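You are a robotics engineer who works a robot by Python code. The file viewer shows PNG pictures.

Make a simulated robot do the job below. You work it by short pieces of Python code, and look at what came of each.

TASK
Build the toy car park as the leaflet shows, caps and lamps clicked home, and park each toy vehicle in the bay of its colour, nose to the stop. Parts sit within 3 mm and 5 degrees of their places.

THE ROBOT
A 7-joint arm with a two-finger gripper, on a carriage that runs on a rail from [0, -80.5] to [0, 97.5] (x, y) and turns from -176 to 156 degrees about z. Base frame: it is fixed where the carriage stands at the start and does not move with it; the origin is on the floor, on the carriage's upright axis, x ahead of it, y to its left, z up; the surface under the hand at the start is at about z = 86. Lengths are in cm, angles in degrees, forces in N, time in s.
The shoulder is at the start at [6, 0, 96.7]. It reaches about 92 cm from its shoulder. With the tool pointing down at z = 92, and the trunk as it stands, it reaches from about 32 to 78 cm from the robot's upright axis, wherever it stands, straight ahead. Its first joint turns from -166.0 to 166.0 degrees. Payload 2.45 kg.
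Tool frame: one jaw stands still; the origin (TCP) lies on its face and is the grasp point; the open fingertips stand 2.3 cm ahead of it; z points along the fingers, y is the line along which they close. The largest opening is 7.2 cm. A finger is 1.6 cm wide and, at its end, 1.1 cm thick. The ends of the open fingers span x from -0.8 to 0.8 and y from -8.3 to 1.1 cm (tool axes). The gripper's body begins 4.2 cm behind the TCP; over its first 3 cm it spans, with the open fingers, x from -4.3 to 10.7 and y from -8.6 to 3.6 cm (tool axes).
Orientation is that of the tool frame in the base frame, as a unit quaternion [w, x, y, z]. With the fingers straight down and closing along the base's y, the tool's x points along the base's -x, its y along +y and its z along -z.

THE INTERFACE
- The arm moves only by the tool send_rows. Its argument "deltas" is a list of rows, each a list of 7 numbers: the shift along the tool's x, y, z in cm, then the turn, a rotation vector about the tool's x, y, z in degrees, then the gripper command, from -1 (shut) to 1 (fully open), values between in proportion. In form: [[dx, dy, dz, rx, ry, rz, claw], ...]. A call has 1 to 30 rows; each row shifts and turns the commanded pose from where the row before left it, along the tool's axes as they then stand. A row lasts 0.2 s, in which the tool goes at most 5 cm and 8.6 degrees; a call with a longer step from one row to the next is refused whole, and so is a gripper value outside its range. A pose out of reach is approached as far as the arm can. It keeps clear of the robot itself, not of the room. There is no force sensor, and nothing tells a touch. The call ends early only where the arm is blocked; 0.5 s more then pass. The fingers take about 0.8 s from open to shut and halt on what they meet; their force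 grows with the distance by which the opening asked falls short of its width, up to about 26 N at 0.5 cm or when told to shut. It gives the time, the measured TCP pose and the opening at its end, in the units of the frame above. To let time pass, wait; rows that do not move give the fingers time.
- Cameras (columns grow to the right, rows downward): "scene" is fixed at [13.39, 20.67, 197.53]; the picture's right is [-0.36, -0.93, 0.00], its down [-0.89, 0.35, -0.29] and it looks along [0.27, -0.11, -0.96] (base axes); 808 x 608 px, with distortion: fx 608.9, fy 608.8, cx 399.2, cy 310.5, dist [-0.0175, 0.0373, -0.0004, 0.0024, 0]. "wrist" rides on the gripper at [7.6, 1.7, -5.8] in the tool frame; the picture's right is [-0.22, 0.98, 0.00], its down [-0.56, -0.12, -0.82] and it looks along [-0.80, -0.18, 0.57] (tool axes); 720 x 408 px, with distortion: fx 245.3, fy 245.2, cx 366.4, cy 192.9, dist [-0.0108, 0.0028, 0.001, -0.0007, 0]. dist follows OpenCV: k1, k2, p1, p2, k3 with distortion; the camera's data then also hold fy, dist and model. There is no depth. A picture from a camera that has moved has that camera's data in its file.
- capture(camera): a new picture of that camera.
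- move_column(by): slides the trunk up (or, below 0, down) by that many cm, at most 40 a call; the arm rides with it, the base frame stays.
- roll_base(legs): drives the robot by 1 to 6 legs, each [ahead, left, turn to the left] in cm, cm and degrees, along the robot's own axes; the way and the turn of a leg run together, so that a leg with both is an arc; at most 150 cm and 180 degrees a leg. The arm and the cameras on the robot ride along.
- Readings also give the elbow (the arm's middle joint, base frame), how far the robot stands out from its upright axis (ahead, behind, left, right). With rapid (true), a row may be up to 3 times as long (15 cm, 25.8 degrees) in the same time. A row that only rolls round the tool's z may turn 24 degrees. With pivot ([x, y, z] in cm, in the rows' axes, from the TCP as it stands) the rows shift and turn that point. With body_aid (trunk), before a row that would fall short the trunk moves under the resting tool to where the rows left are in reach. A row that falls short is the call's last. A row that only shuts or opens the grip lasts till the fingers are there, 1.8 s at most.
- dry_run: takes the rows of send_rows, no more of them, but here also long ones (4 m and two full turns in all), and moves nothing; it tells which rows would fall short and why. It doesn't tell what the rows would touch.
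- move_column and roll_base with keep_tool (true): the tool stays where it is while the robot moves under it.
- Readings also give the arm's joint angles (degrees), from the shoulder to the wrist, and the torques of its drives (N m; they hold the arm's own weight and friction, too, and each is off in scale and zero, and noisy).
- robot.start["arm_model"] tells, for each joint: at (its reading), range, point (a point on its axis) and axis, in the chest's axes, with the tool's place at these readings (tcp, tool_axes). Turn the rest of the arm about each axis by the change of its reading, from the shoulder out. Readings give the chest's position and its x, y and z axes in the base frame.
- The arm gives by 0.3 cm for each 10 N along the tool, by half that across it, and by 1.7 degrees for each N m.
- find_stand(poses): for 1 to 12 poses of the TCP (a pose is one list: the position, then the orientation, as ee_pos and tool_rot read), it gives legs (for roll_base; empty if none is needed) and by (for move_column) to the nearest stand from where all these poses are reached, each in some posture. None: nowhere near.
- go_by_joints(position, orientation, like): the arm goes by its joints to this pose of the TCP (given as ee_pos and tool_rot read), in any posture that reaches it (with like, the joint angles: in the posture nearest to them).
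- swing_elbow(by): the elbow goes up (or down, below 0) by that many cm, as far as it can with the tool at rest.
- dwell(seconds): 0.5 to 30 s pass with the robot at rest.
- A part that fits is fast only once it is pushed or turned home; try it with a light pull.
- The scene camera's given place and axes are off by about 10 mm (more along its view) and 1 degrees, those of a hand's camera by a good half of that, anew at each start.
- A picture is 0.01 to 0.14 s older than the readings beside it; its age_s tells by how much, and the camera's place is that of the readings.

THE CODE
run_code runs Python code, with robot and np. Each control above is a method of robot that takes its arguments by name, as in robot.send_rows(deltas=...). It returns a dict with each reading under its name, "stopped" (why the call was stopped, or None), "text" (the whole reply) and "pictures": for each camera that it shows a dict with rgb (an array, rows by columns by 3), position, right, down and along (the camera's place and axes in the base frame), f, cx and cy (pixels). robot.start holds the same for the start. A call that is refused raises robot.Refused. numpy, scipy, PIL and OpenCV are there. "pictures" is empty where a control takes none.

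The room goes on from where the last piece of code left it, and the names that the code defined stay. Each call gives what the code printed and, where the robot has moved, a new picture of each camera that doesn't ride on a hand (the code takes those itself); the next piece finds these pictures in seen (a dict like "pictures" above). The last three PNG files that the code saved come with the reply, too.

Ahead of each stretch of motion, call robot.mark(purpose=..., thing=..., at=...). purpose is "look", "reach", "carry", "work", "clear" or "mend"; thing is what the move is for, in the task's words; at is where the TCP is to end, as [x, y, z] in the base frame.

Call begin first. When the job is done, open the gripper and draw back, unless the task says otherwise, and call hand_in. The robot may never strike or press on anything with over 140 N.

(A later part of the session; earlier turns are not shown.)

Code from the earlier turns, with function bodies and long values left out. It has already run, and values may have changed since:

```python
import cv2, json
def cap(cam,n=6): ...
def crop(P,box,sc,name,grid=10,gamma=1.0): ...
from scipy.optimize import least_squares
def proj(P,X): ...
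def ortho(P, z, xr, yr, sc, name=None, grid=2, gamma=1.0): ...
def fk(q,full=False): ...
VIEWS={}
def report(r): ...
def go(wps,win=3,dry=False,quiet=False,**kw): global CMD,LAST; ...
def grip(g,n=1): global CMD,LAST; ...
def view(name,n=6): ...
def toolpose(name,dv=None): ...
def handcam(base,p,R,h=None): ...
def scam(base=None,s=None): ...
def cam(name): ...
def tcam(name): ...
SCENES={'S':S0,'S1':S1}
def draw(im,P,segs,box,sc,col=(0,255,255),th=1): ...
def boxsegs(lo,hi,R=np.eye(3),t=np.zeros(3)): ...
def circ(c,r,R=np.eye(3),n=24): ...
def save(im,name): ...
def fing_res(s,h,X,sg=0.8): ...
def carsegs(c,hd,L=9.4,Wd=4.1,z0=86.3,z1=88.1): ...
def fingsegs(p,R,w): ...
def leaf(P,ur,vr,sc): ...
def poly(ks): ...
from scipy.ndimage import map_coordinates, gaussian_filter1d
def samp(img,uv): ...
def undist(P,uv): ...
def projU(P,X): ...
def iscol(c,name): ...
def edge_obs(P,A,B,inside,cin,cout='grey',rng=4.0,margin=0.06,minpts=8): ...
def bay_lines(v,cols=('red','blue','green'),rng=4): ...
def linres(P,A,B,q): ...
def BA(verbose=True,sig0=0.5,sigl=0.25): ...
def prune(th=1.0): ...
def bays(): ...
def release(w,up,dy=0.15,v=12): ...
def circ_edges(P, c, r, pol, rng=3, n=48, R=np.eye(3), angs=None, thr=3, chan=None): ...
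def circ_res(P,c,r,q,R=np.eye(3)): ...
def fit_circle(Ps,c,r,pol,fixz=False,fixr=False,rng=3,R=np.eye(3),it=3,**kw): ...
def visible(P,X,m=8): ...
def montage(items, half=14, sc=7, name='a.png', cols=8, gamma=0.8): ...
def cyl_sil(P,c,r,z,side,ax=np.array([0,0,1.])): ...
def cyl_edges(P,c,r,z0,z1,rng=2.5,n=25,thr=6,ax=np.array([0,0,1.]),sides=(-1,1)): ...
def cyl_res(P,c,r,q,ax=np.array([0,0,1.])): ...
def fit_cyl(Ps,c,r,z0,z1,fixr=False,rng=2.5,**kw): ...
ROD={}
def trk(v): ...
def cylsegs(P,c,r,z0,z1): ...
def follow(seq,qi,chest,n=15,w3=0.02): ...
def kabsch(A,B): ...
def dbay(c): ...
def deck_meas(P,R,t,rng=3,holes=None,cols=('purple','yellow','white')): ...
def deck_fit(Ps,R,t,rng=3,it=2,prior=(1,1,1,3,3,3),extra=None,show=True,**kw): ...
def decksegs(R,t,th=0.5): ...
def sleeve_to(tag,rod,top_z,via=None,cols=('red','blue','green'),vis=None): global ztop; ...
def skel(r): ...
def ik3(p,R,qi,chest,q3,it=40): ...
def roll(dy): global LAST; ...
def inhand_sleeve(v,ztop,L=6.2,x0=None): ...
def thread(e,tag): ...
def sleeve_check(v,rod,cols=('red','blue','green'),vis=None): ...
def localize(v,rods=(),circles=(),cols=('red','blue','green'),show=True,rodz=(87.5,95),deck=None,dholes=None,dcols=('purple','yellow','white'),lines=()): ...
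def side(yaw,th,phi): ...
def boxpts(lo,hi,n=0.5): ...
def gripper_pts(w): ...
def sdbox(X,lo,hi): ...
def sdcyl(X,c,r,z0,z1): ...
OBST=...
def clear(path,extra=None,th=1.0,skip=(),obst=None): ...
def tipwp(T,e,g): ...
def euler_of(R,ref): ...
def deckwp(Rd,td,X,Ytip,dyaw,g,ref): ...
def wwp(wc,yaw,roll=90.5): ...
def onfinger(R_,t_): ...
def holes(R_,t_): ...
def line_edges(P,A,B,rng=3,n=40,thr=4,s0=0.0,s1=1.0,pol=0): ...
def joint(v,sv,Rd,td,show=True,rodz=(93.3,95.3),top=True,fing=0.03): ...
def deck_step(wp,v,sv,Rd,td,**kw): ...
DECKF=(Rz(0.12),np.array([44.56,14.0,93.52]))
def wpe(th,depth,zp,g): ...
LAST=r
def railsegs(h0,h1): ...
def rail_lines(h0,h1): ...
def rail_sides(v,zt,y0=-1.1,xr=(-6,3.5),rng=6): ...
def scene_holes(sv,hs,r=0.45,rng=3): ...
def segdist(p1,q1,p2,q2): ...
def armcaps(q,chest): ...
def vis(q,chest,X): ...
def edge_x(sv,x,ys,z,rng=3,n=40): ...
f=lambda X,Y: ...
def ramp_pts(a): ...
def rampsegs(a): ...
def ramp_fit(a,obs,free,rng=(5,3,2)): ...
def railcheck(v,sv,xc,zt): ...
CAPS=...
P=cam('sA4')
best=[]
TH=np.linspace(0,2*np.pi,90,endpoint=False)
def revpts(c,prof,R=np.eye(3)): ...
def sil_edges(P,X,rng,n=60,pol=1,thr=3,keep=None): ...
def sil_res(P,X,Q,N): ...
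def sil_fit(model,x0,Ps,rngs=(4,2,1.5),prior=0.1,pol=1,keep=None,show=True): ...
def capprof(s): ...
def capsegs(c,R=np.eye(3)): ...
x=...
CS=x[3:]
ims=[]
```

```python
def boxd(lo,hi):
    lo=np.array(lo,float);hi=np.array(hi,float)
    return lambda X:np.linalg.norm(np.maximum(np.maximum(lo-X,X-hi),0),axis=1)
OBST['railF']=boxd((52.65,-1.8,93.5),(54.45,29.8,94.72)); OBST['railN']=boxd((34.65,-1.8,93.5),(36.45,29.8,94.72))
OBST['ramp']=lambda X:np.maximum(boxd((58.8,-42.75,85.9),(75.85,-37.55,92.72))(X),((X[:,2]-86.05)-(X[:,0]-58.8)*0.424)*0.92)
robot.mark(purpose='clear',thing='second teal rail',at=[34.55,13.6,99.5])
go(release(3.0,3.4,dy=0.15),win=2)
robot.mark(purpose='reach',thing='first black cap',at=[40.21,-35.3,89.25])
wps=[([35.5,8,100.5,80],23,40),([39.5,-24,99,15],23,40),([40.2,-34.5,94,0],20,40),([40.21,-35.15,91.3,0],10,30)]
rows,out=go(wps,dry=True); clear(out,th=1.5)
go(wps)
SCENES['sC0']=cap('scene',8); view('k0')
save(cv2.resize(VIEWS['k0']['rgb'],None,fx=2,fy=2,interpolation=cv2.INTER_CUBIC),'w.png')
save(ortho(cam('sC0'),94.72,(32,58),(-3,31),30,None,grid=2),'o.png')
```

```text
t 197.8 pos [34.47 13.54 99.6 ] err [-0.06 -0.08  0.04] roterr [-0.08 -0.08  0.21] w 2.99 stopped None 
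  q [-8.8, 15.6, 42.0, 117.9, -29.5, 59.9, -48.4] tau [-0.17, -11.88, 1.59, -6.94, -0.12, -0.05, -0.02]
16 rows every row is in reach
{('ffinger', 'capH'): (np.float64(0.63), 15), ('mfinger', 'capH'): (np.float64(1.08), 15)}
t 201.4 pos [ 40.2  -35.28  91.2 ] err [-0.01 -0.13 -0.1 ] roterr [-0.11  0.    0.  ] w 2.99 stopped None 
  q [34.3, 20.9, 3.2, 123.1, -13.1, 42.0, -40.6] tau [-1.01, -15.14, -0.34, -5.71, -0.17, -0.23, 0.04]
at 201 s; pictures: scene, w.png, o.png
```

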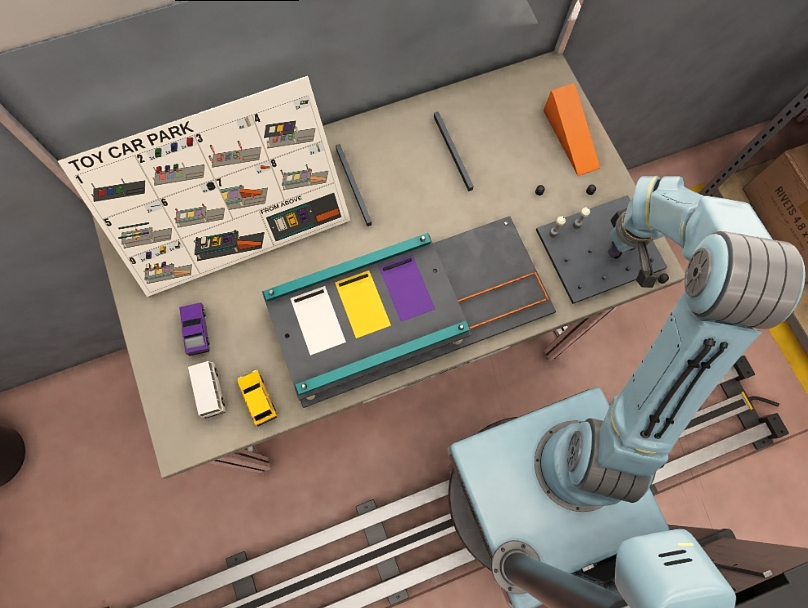

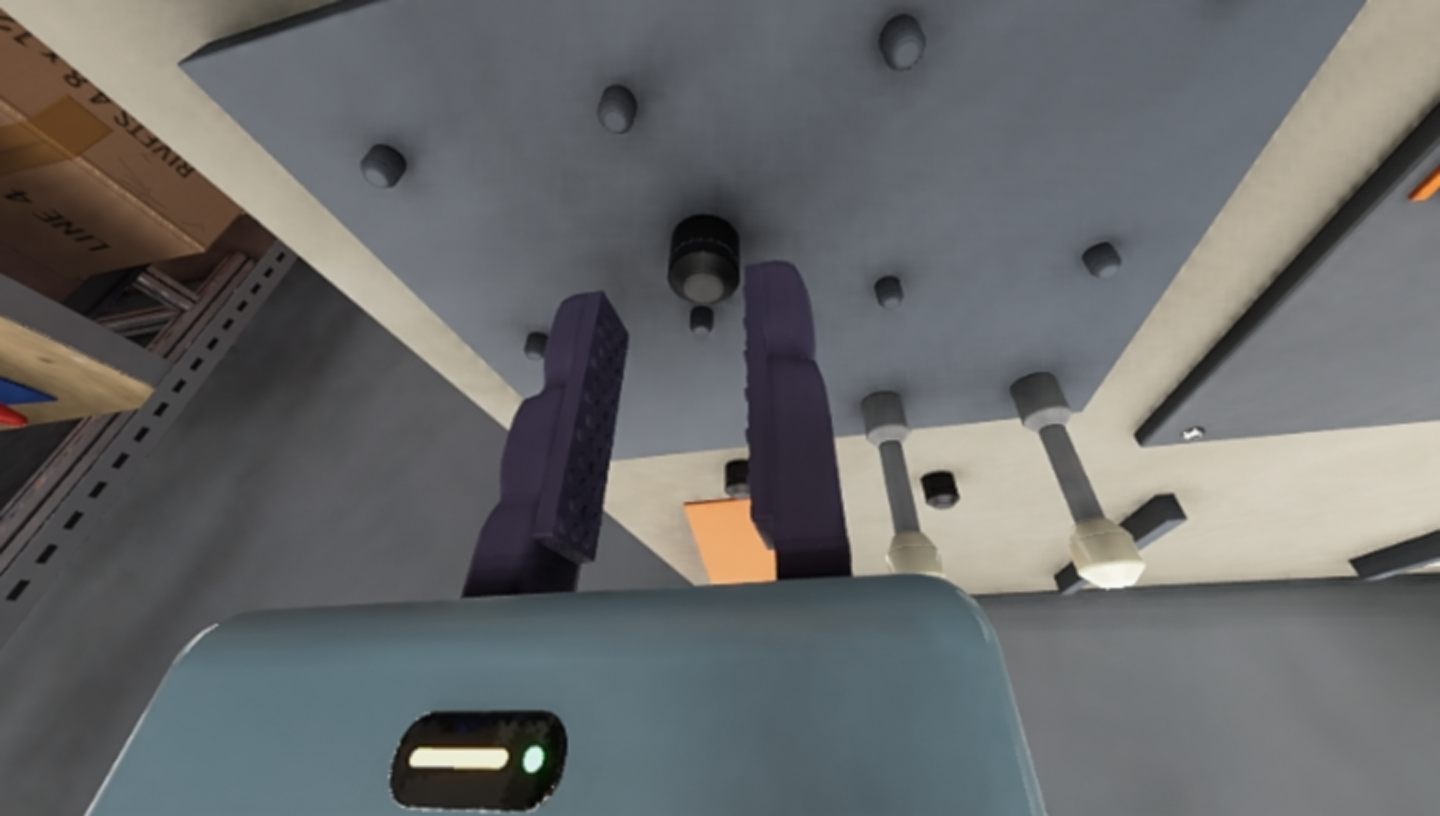

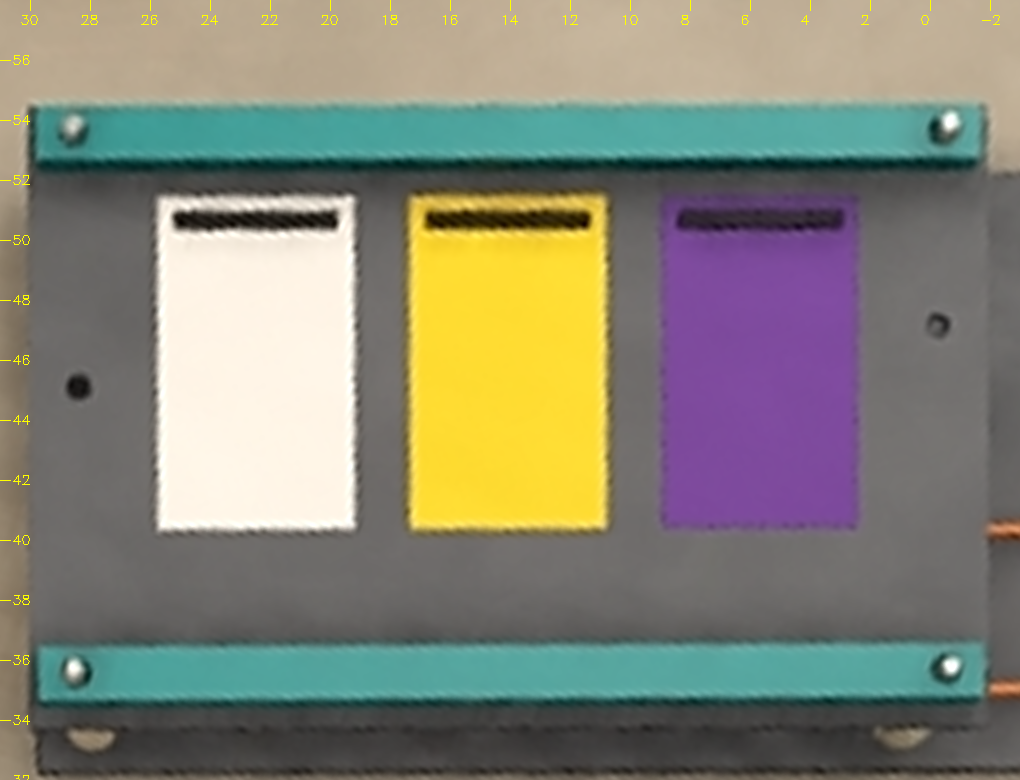

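```python
Pv=cam('k0'); print(toolpose('k0')[0])
x=sil_fit(lambda x:revpts(x[:3],capprof(x[3:])),[40.25,-36.37,86.8,0.82,1.22,0.47,1.6],[cam(v) for v in('k0','u2','t2','t0','sA4')],rngs=(3,2,1.5,1.5),prior=0.5)
for z in (86.74,86.9): y=sil_fit(lambda x:revpts(np.r_[x[:2],z],capprof(x[2:])),[40.25,-36.37,*CS],[Pv],rngs=(3,2,1.5),prior=1)
u=proj(Pv,CAPS['H']+[0,0,.7]).astype(int); box=(u[0]-40,u[1]-40,u[0]+40,u[1]+40); im=crop(Pv,box,9,None,grid=0,gamma=0.55); im2=im.copy(); CS=y[2:]; draw(im,Pv,capsegs(np.r_[y[:2],z]),box,9); save(np.hstack([im,im2]),'w.png')
```

```text
[ 40.19 -35.33  91.12]
  [ 40.21 -36.37  86.89   0.84   1.23   0.48   1.64] [(56, 0.4), (47, 0.16), (57, 0.17), (60, 0.6), (60, 0.22)]
  [ 40.25 -36.39   0.84   1.3    0.5    1.62] [(56, 0.06)]
  [ 40.13 -36.35   0.83   1.27   0.5    1.64] [(56, 0.06)]
at 201 s; pictures: w.png
```

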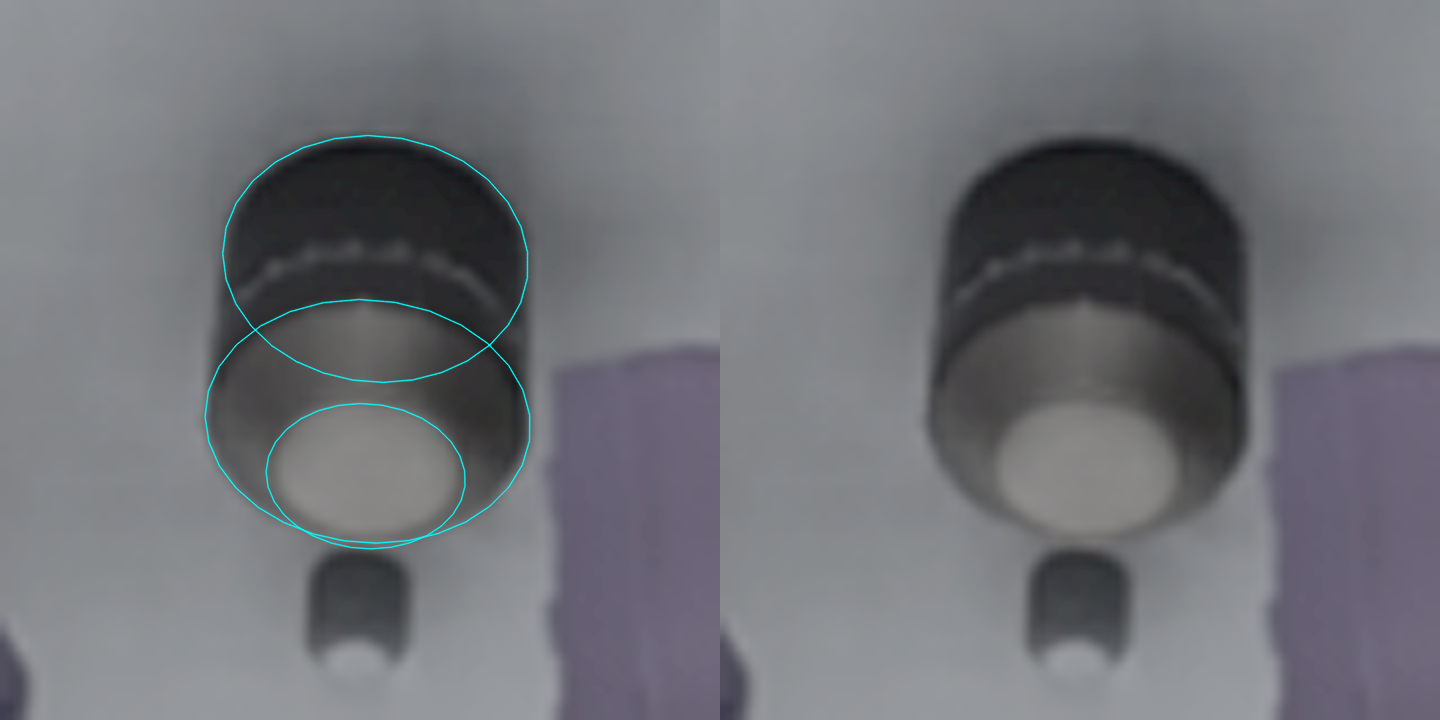

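```python
CS=np.array([0.845,1.3,0.49,1.62])
go([([40.27,-35.15,89.36],5)],win=2)
view('k1'); grip(-1); view('k2')
for v in ('k1','k2'):
    p,R=toolpose(v); print(p); T=tcam(v)
    x=sil_fit(lambda x:revpts(np.r_[x,86.74],capprof(CS)),[40.25,-36.39 if v=='k1' else -36.15],[cam(v)],rngs=(3,2,1.5),pol=0,keep=lambda u,m:abs(m[1])>0.5)
    c=np.r_[x,86.74]; print('in hand',R.T@(c-p))
Pv=cam('k2'); box=(300,100,400,200); im=crop(Pv,box,7,None,grid=0,gamma=0.55); im2=im.copy(); draw(im,Pv,capsegs(c),box,7); save(np.hstack([im,im2]),'w.png')
```

```text
t 202.2 pos [ 40.13 -35.34  89.44] err [-0.14 -0.19  0.08] roterr [-0.11  0.    0.  ] w 2.99 stopped None 
  q [34.1, 23.1, 3.0, 123.9, -12.3, 38.3, -39.3] tau [-0.55, -14.18, -0.41, -4.68, -0.08, -0.16, 0.01]
t 203.0 pos [ 40.13 -35.34  89.44] err [-0.14 -0.19  0.08] roterr [-0.11  0.    0.  ] w 1.61 stopped None 
  q [34.2, 23.1, 3.0, 124.0, -12.3, 38.3, -39.3] tau [-0.93, -15.05, -0.42, -5.35, -0.19, -0.13, 0.04]
[ 40.11 -35.35  89.42]
  [ 40.25 -36.44] [(34, 0.17)]
in hand [-0.14 -1.09  2.68]
[ 40.11 -35.35  89.42]
  [ 40.27 -36.26] [(33, 0.13)]
in hand [-0.16 -0.9   2.68]
at 203 s; pictures: scene, w.png
```

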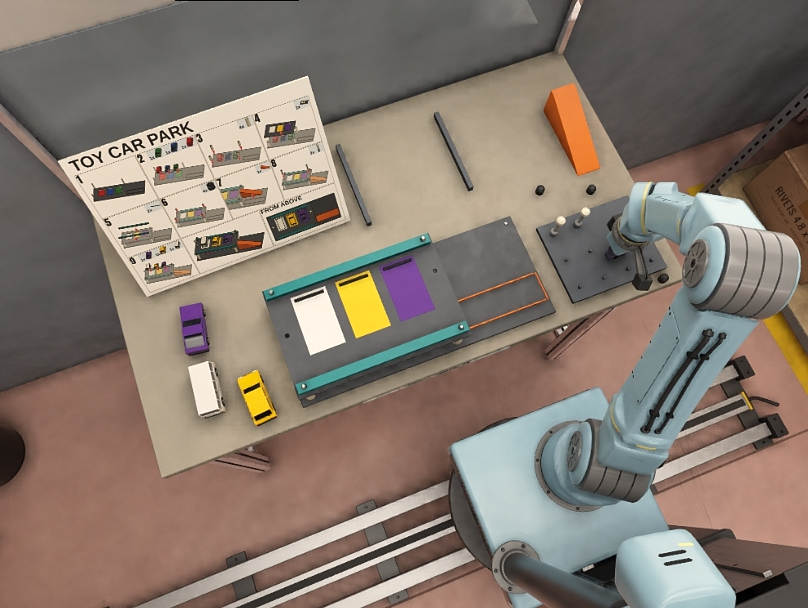

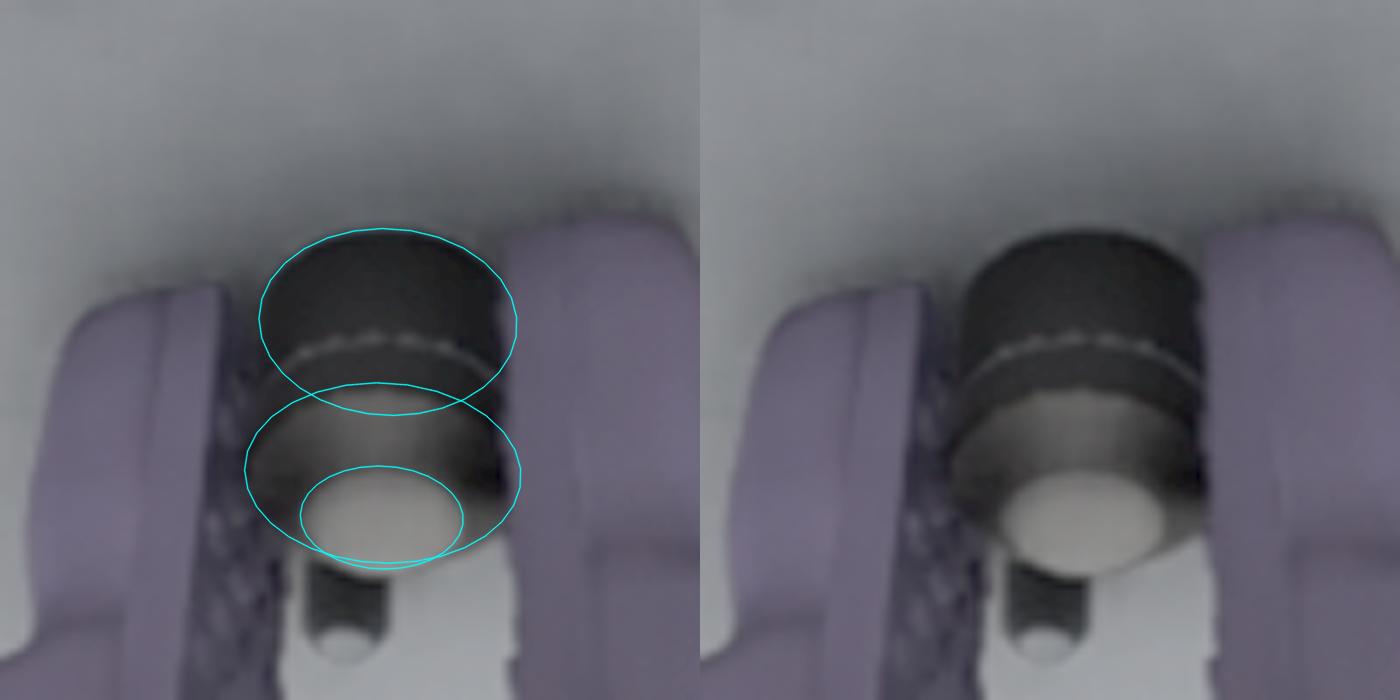

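```python
RDn=np.diag([-1.,1,-1])
def cap_obs(T,c,s,R,rng,sides=True):
    # silhouette + top disc + cone edge
    X=revpts(c,capprof(s),R)
    E=sil_edges(T,X,rng,pol=0,keep=(lambda u,m:True) if sides is True else sides,n=80,thr=2)
    D=sil_edges(T,revpts(c,[(s[2],s[3])],R),min(rng,2),pol=-1,keep=lambda u,m:m[1]<0.5,n=40,thr=1)
    K=sil_edges(T,revpts(c,[(s[0],s[1])],R),min(rng,2),pol=-1,keep=lambda u,m:m[1]<-0.45,n=60,thr=1)
    return E,D,K
def cap_res(T,c,s,R,O):
    return np.concatenate([sil_res(T,revpts(c,capprof(s),R),*O[0]),sil_res(T,revpts(c,[(s[2],s[3])],R),*O[1]),sil_res(T,revpts(c,[(s[0],s[1])],R),*O[2])])
def cap_hand(v,c0,s=None,zsd=0.001,sides=lambda u,m:m[1]<-0.55 or (m[1]>0.8),frees=False):
    T=tcam(v); s=np.array(CS if s is None else s); x=np.r_[c0,s]; x0=x.copy()
    for rng in (3,2,1.5):
        O=cap_obs(T,x[:3],x[3:],RDn,rng,sides)
        r=least_squares(lambda x:np.r_[cap_res(T,x[:3],x[3:],RDn,O),(x[2]-x0[2])*0.3/zsd,(x[3:]-x0[3:])*(np.array([300,3,3,3]) if frees else 300)],x,loss='soft_l1',f_scale=0.2,x_scale=0.1); x=r.x
    print(v,np.round(x,3).tolist(),[len(o[0]) for o in O],'med',np.median(np.abs(r.fun)).round(3)); return x
x=cap_hand('k0',[-0.06,-1.06,4.38],sides=True,frees=True,zsd=1)
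x=cap_hand('k0',[-0.06,-1.06,4.38],sides=True,frees=True)
s1=x[3:]
cap_hand('k1',[-0.14,-1.09,2.68],s1,sides=lambda u,m:m[0]<0.7,zsd=1)
cap_hand('k1',[-0.14,-1.09,2.68],s1,sides=lambda u,m:m[0]<0.7)
cap_hand('k2',[-0.14,-0.88,2.68],s1,zsd=1)
x=cap_hand('k2',[-0.14,-0.88,2.68],s1)
```

```text
k0 [-0.182, -1.089, 4.548, 0.845, 1.369, 0.464, 1.637] [78, 24, 24] med 0.165
k0 [-0.061, -1.051, 4.38, 0.838, 1.34, 0.457, 1.601] [78, 24, 24] med 0.138
k1 [-0.006, -1.048, 2.521, 0.837, 1.34, 0.457, 1.601] [56, 24, 24] med 0.137
k1 [-0.169, -1.109, 2.68, 0.842, 1.34, 0.457, 1.601] [57, 24, 24] med 0.241
k2 [-0.005, -0.843, 2.497, 0.837, 1.34, 0.457, 1.601] [36, 24, 22] med 0.169
k2 [-0.197, -0.892, 2.68, 0.84, 1.34, 0.457, 1.601] [36, 24, 22] med 0.332
at 203 s; pictures: none, as the robot has not moved
```

```python
CS=np.array([0.84,1.34,0.457,1.60]); HC=np.array([-0.08,-0.86,2.57])
CAPP={'cap':revpts(HC,capprof(CS),RDn)[::5]}
robot.mark(purpose='carry',thing='first black cap onto the far left rod',at=[53.43,29.38,97.3])
wps=[([None,None,92.5],12),([42,-22,99.5],22),([52.5,26,101,0],23),([53.33,29.55,99.05],10)]
rows,out=go(wps,dry=True); clear(out[3:],CAPP,th=1.5)
go(wps)
SCENES['sC1']=cap('scene',8); view('k3')
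save(cv2.resize(VIEWS['k3']['rgb'],None,fx=2,fy=2,interpolation=cv2.INTER_CUBIC),'w.png')
```

```text
20 rows every row is in reach
{('ffinger', 'rods'): (np.float64(1.23), 16), ('mfinger', 'rods'): (np.float64(1.05), 16), ('cap', 'rods'): (np.float64(0.82), 16)}
t 207.4 pos [53.34 29.34 99.05] err [ 0.01 -0.21  0.  ] roterr [ 0.11  0.   -0.11] w 1.61 stopped None 
  q [-34.8, 47.0, 17.2, 59.3, -39.3, 89.8, 23.5] tau [-0.05, -25.24, 1.54, -7.89, -0.06, -0.08, 0.04]
at 207 s; pictures: scene, w.png
```

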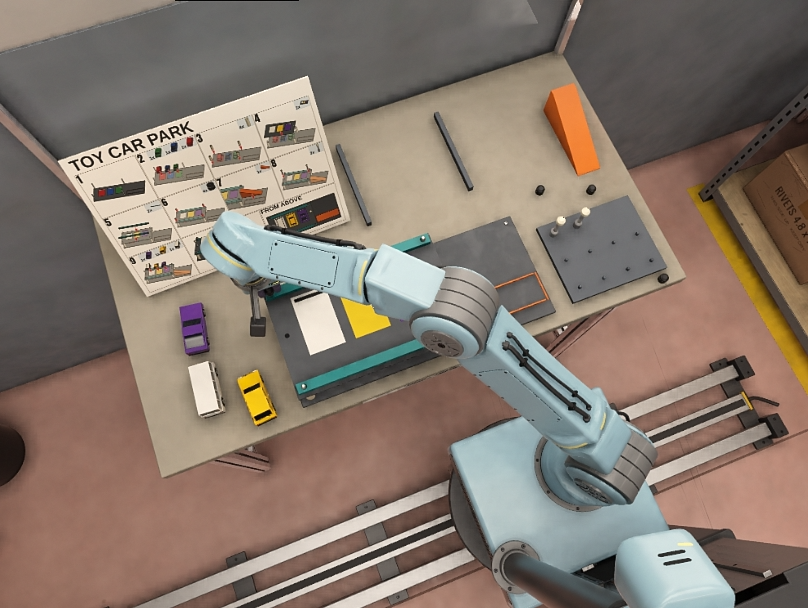

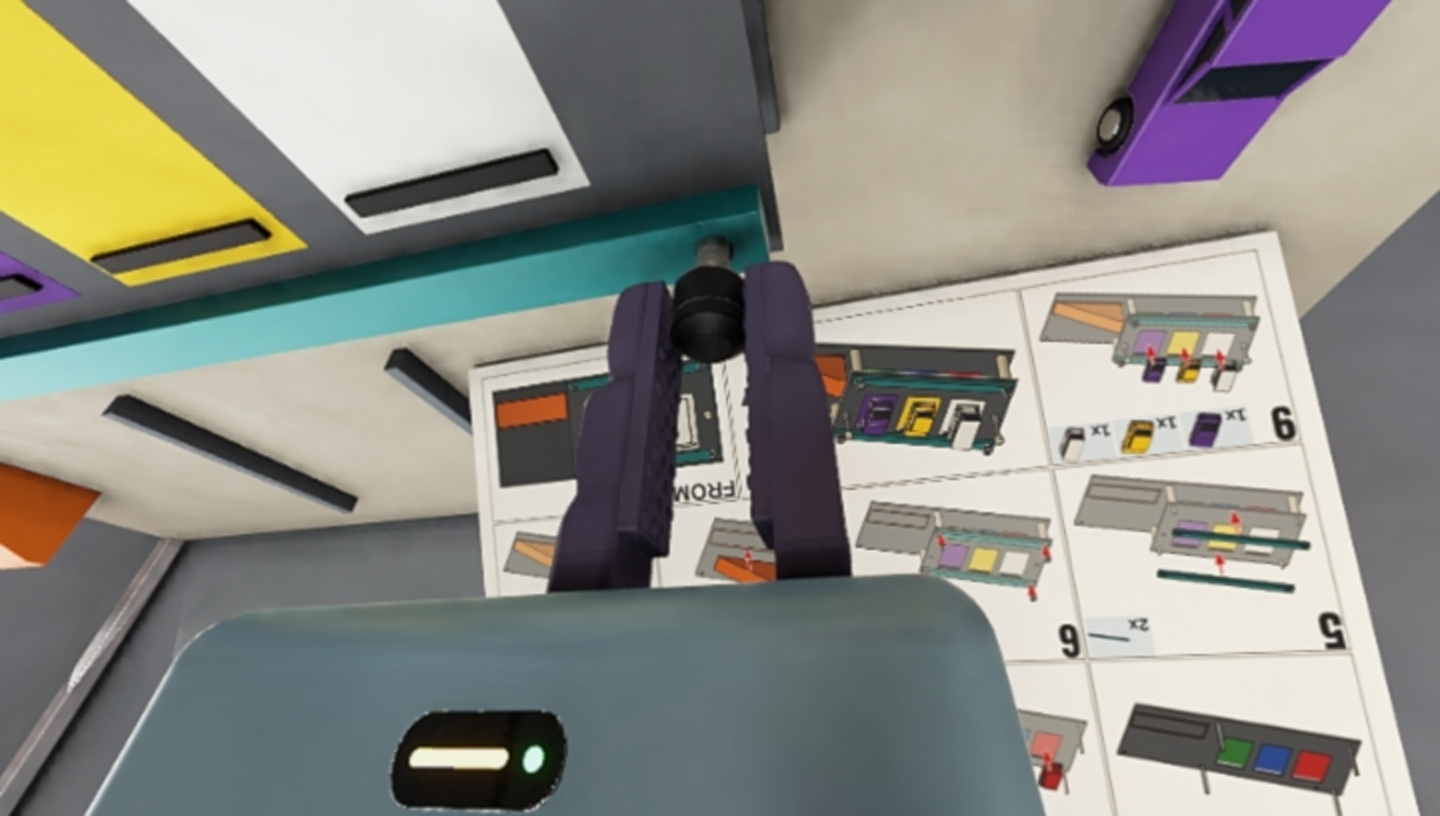

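```python
def capcheck(v,k,cols=('purple','yellow','white'),rod=True,fit=True):
    global HCm
    p,R=localize(v,rods=(k,) if rod else (),cols=(),rodz=(94.85,95.35),deck=DECKF,dholes=[],dcols=cols)
    if fit: HCm=cap_hand(v,HC)[:3]
    else: HCm=HC
    c=p+R@HCm; print('TCP',p,'cap base',c.round(3).tolist(),'off rod',(c[:2]-ROD[k]).round(3).tolist())
    Pv=cam(v); box=(315,95,395,195); im=crop(Pv,box,7,None,grid=0,gamma=0.55); im2=im.copy()
    draw(im,tcam(v),capsegs(HCm,RDn),box,7); draw(im,Pv,circ(np.r_[ROD[k],94.72],0.39)+circ(np.r_[ROD[k],95.55],0.39)+circ(np.r_[ROD[k],94.72],0.84),box,7,col=(255,255,0)); save(np.hstack([im,im2]),'w.png')
    return c
capcheck('k3','FL'); capcheck('k3','FL',rod=False); cap_hand('k3',HC,zsd=1)
```

```text
k3 lines 8 rods [50] circ [] dv [ 0.01  0.07 -0.03 -0.17 -0.   -0.06] sd [0.02 0.01 0.03 0.08 0.09 0.06] track [ 0.01 -0.15 -0.08] [-0.02 -0.04 -0.15] rms 0.6
k3 [-0.09, -0.865, 2.57, 0.836, 1.34, 0.457, 1.6] [37, 20, 22] med 0.216
TCP [53.34 29.4  98.97] cap base [53.434, 28.531, 96.401] off rod [-0.079, 0.013]
k3 lines 8 rods [] circ [] dv [-0.01  0.1   0.02 -0.07  0.01 -0.02] sd [0.02 0.01 0.03 0.08 0.09 0.06] track [-0.01 -0.12 -0.03] [ 0.08 -0.03 -0.11] rms 0.7
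k3 [-0.09, -0.865, 2.57, 0.836, 1.34, 0.457, 1.6] [37, 20, 22] med 0.216
TCP [53.32 29.43 99.02] cap base [53.41, 28.565, 96.45] off rod [-0.103, 0.047]
k3 [-0.142, -0.878, 2.62, 0.839, 1.34, 0.457, 1.6] [37, 20, 22] med 0.22
at 207 s; pictures: w.png
```

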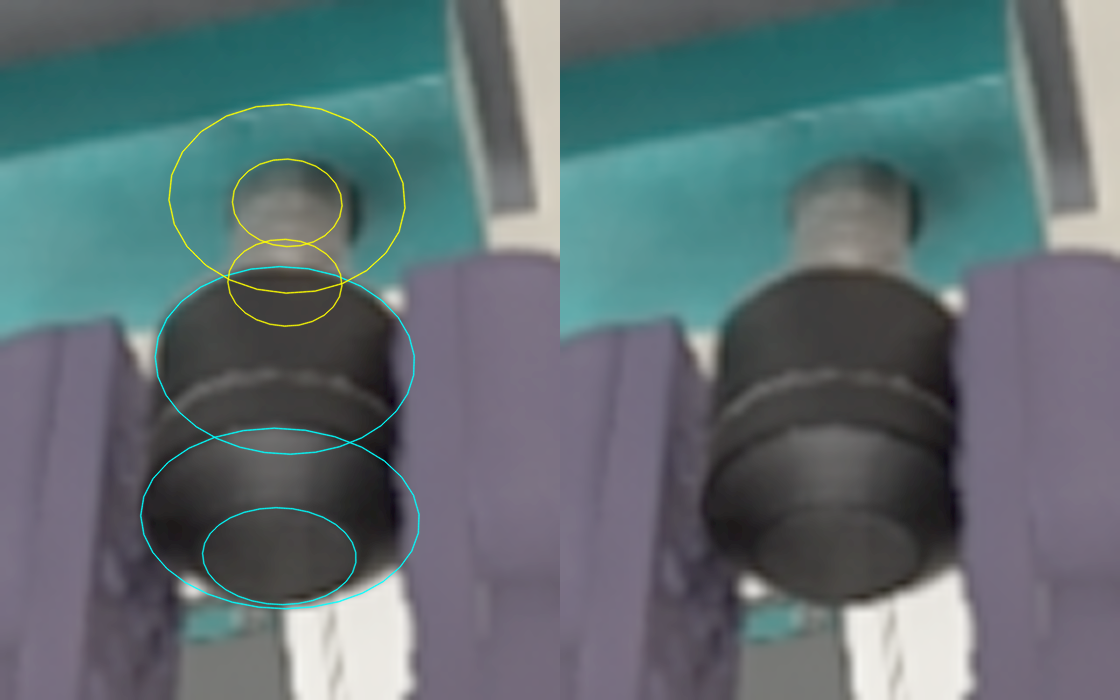

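```python
def tau(n=6):
    return np.mean([robot.capture(camera='wrist')['joint torques'] for i in range(n)],0)
def force(t0,t1=None):
    t1=tau() if t1 is None else t1
    q=np.array(LAST['joint angles']); p,R,pts,axs=fk(q,True); J=np.array([np.cross(axs[i],p-pts[i]) for i in range(7)])/100
    w=1/np.array([.5,.6,.4,.4,.1,.1,.05]); F=-np.linalg.lstsq(J*w[:,None],(t1-t0)*w,rcond=None)[0]
    Fz=-np.sum(J[:,2]*w*w*(t1-t0))/np.sum((J[:,2]*w)**2)
    print('force on hand',F.round(1),'Fz only',round(Fz,1),'dtau',(t1-t0).round(2)); return F
T0=tau(); print(T0)
go([([53.41,29.55,98.5],2.5),([None,None,97.85],2)],win=2)
force(T0); view('k4'); capcheck('k4','FL',rod=False)
```

```text
Traceback (most recent call last):
  File "code113", line 9, in <module>
    T0=tau(); print(T0)
  File "code113", line 2, in tau
    return np.mean([robot.capture(camera='wrist')['joint torques'] for i in range(n)],0)
                    ~~~~~~~~~~~~~~~~~~~~~~~~~~~~~^^^^^^^^^^^^^^^^^
KeyError: 'joint torques'
at 207 s; pictures: none, as the robot has not moved
```

```python
def tau(): return np.array(LAST['joint torques'])
T0=tau(); print(T0)
go([([53.41,29.55,98.5],2.5),([None,None,97.85],2)],win=2)
force(T0); view('k4'); capcheck('k4','FL',rod=False)
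```

```text
[ -0.05 -25.24   1.54  -7.89  -0.06  -0.08   0.04]
t 208.4 pos [53.52 29.31 97.99] err [ 0.11 -0.24  0.14] roterr [ 0.11 -0.11 -0.11] w 1.61 stopped None 
  q [-34.6, 47.6, 17.2, 60.1, -38.8, 87.9, 24.3] tau [-1.97, -23.91, 1.49, -7.44, 0.01, 0.22, 0.06]
force on hand [1.6 0.1 1.6] Fz only 1.8 dtau [-1.92  1.33 -0.05  0.45  0.07  0.3   0.02]
k4 lines 7 rods [] circ [] dv [-0.03  0.09  0.03 -0.06  0.02 -0.01] sd [0.02 0.01 0.03 0.08 0.09 0.06] track [ 0.1  -0.15  0.08] [ 0.11 -0.06 -0.12] rms 0.56
k4 [-0.09, -0.864, 2.57, 0.828, 1.34, 0.457, 1.6] [37, 21, 22] med 0.227
TCP [53.51 29.4  97.93] cap base [53.604, 28.54, 95.361] off rod [0.091, 0.023]
at 208 s; pictures: scene, w.png
```

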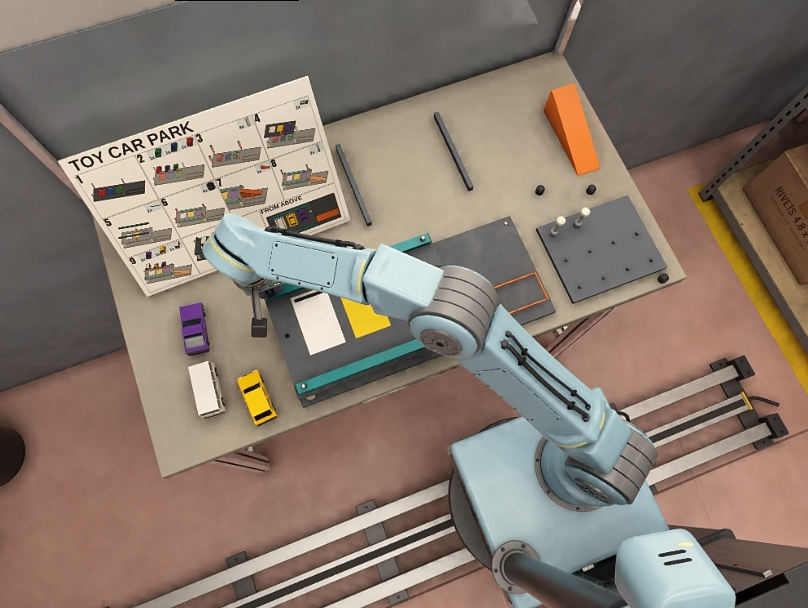

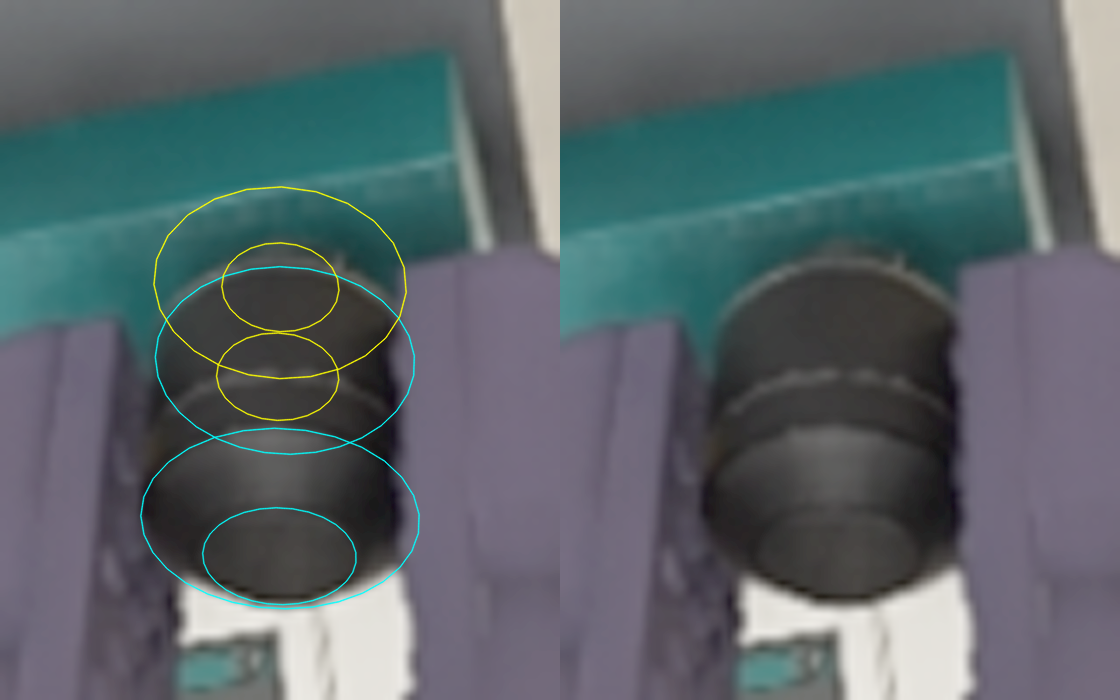

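```python
robot.mark(purpose='work',thing='press the first black cap home',at=[53.5,29.4,97.3])
go([([53.46,29.55,97.0],2)],win=2)
force(T0); view('k5'); capcheck('k5','FL',rod=False)
```

```text
t 209.4 pos [53.66 29.32 97.33] err [ 0.2  -0.23  0.33] roterr [ 0.11 -0.11 -0.11] w 1.61 stopped None 
  q [-34.5, 47.8, 17.2, 60.9, -38.5, 86.6, 24.9] tau [-2.22, -21.32, 1.9, -5.08, 0.39, 0.47, 0.06]
force on hand [3.8 0.1 6.3] Fz only 7.0 dtau [-2.17  3.92  0.36  2.81  0.45  0.55  0.02]
k5 lines 5 rods [] circ [] dv [-0.05 -0.01 -0.05 -0.01 -0.   -0.  ] sd [0.02 0.01 0.03 0.09 0.09 0.07] track [ 0.12 -0.2   0.3 ] [ 0.15 -0.19 -0.14] rms 0.5
k5 [-0.089, -0.864, 2.57, 0.835, 1.34, 0.457, 1.6] [35, 22, 22] med 0.217
TCP [53.58 29.35 97.3 ] cap base [53.672, 28.492, 94.732] off rod [0.159, -0.026]
at 209 s; pictures: scene, w.png
```

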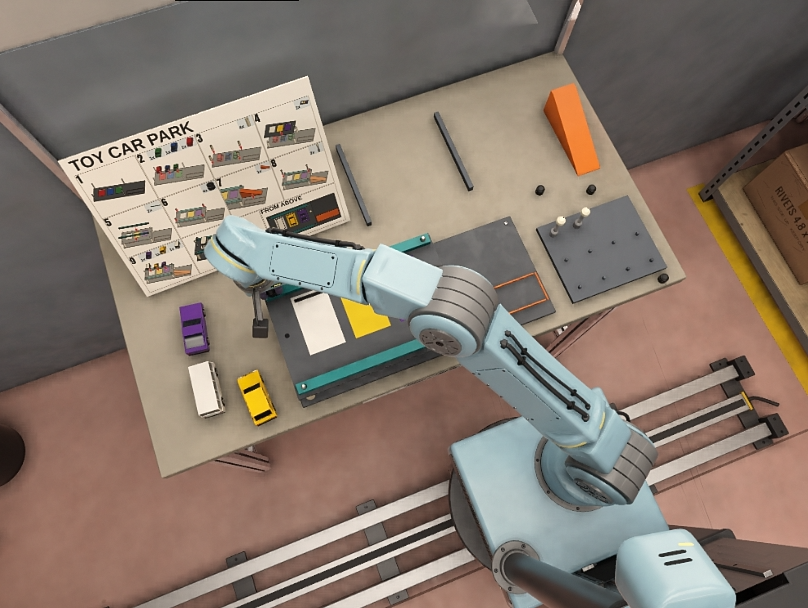

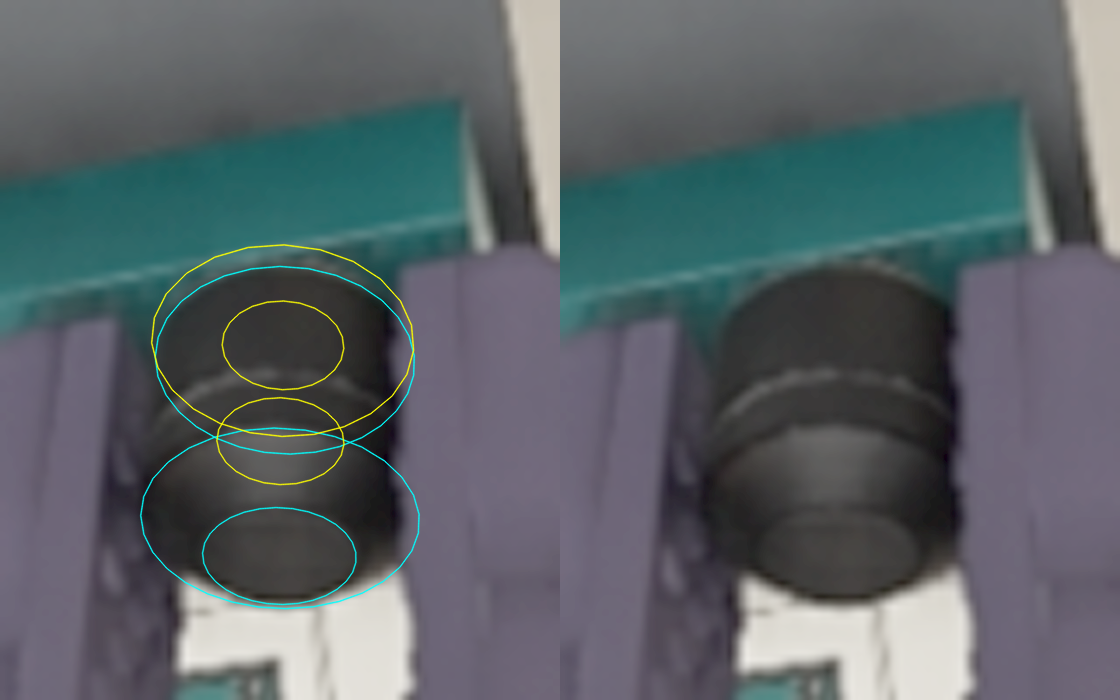

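```python
go([([53.50,29.53,96.5],2)],win=2)
force(T0); view('k6'); capcheck('k6','FL',rod=False)
```

```text
t 210.2 pos [53.45 29.3  97.12] err [-0.05 -0.23  0.62] roterr [ 0.11 -0.34 -0.11] w 1.61 stopped None 
  q [-34.5, 47.9, 17.2, 60.9, -38.5, 86.3, 25.0] tau [-2.25, -16.91, 1.45, -3.37, 0.36, 0.73, -0.02]
force on hand [ 4.6  1.1 12.3] Fz only 13.4 dtau [-2.2   8.33 -0.09  4.52  0.42  0.81 -0.06]
k6 lines 5 rods [] circ [] dv [ 0.11  0.03  0.03 -0.02 -0.02 -0.02] sd [0.02 0.01 0.03 0.08 0.09 0.07] track [ 0.12 -0.19  0.69] [ 0.11 -0.37 -0.12] rms 0.6
k6 [-0.086, -0.864, 2.57, 0.837, 1.34, 0.457, 1.6] [37, 21, 22] med 0.215
TCP [53.62 29.34 97.19] cap base [53.719, 28.48, 94.614] off rod [0.206, -0.038]
at 210 s; pictures: scene, w.png
```

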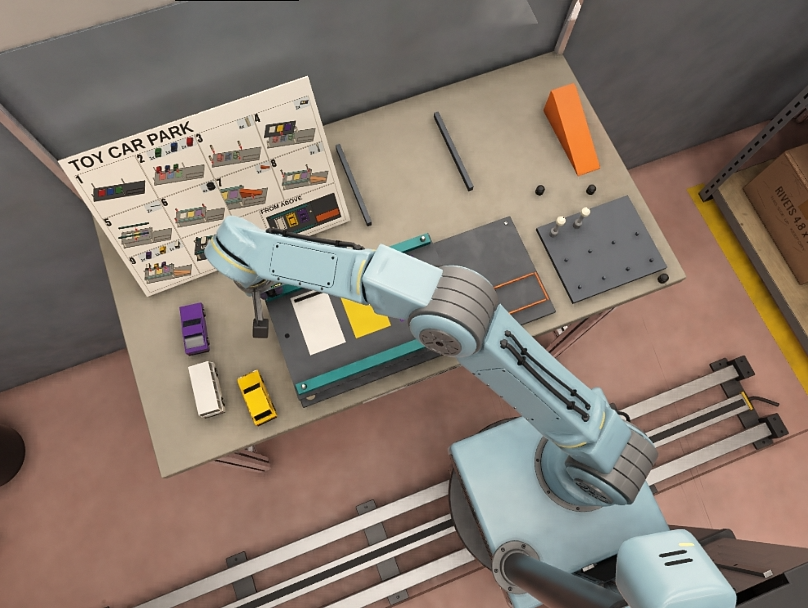

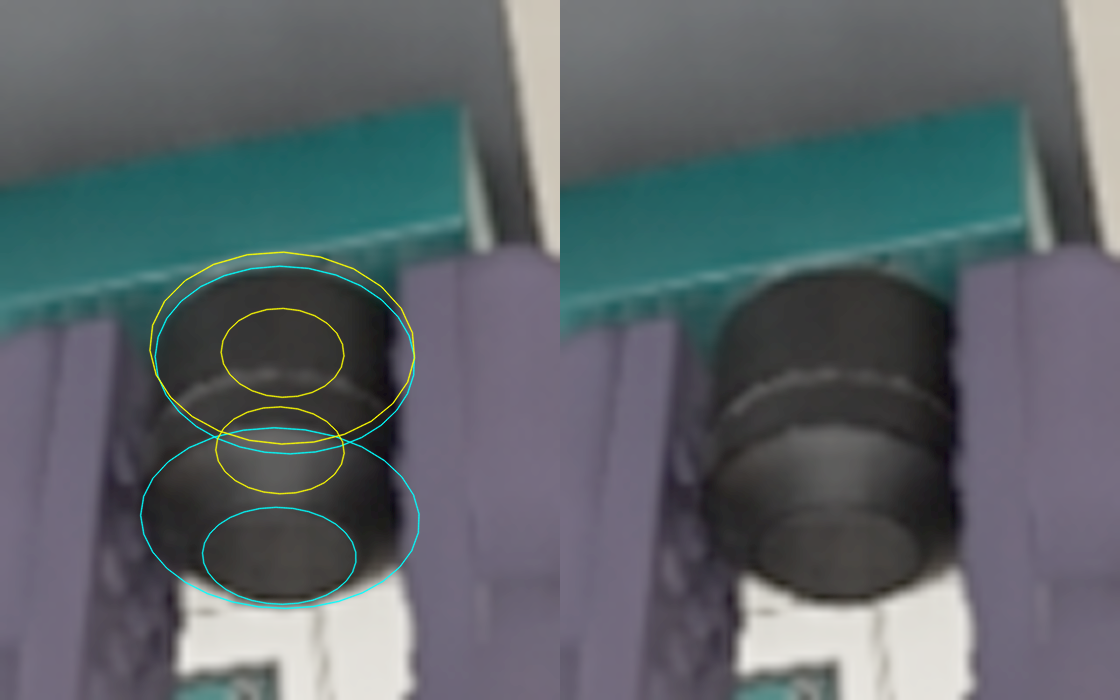

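```python
go([([53.53,29.51,95.85],2)],win=2)
force(T0); view('k7'); capcheck('k7','FL',rod=False)
```

```text
t 211.0 pos [53.44 29.3  97.07] err [-0.09 -0.21  1.22] roterr [ 0.   -0.46 -0.11] w 1.61 stopped None 
  q [-34.6, 47.9, 17.1, 61.0, -38.5, 86.1, 25.2] tau [-2.72, -10.29, 0.52, 0.35, 0.36, 0.69, -0.01]
force on hand [ 4.5  0.9 23.3] Fz only 24.3 dtau [-2.67 14.95 -1.02  8.24  0.42  0.77 -0.05]
k7 lines 4 rods [] circ [] dv [ 0.02  0.06  0.   -0.   -0.01 -0.05] sd [0.03 0.05 0.04 0.09 0.09 0.07] track [ 0.09 -0.18  1.27] [ 0.06 -0.51 -0.21] rms 0.48
k7 [-0.164, -0.876, 2.57, 0.84, 1.34, 0.457, 1.6] [38, 24, 21] med 0.279
TCP [53.62 29.33 97.12] cap base [53.801, 28.46, 94.552] off rod [0.288, -0.058]
at 211 s; pictures: scene, w.png
```

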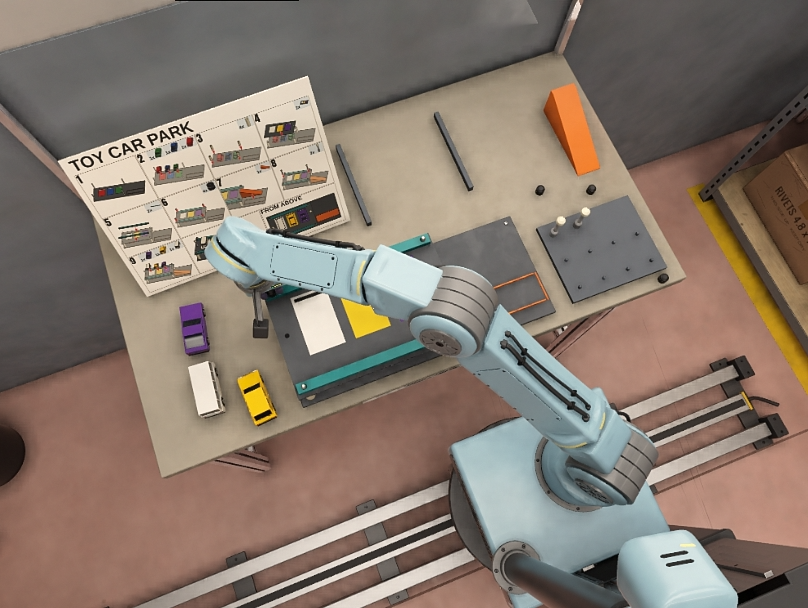

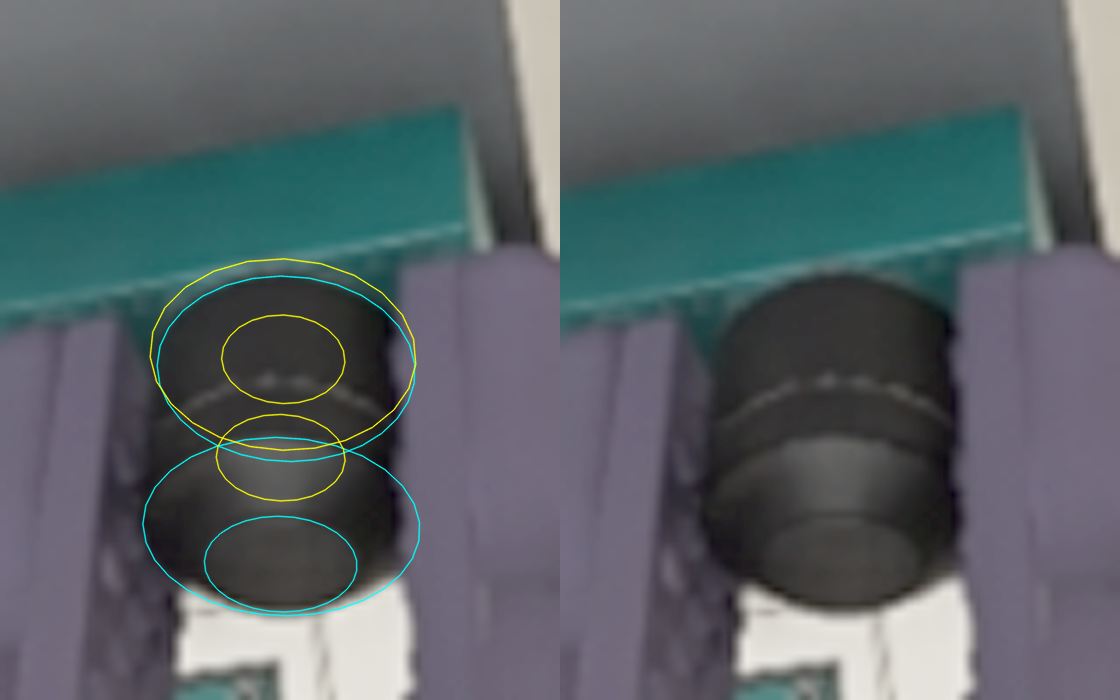

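```python
robot.mark(purpose='work',thing='check the first black cap with a light pull',at=[53.55,29.35,97.2])
go([([53.53,29.50,97.5],3)],win=2)
force(T0); view('k8'); capcheck('k8','FL',rod=False)
```

```text
t 212.3 pos [53.5  29.3  97.62] err [-0.03 -0.2   0.12] roterr [ 0.11  0.   -0.11] w 1.61 stopped None 
  q [-34.6, 47.7, 17.0, 60.5, -38.5, 87.3, 24.4] tau [-1.48, -24.44, 1.8, -8.02, -0.01, 0.32, -0.03]
force on hand [1.9 0.6 0.2] Fz only 0.6 dtau [-1.43  0.8   0.26 -0.13  0.05  0.4  -0.07]
k8 lines 5 rods [] circ [] dv [-0.05  0.02 -0.02 -0.02  0.01 -0.02] sd [0.02 0.01 0.03 0.08 0.09 0.07] track [ 0.04 -0.14  0.09] [ 0.12 -0.03 -0.14] rms 0.48
k8 [-0.179, -0.875, 2.57, 0.839, 1.34, 0.457, 1.6] [38, 24, 22] med 0.17
TCP [53.57 29.36 97.59] cap base [53.753, 28.49, 95.019] off rod [0.24, -0.028]
at 212 s; pictures: scene, w.png
```

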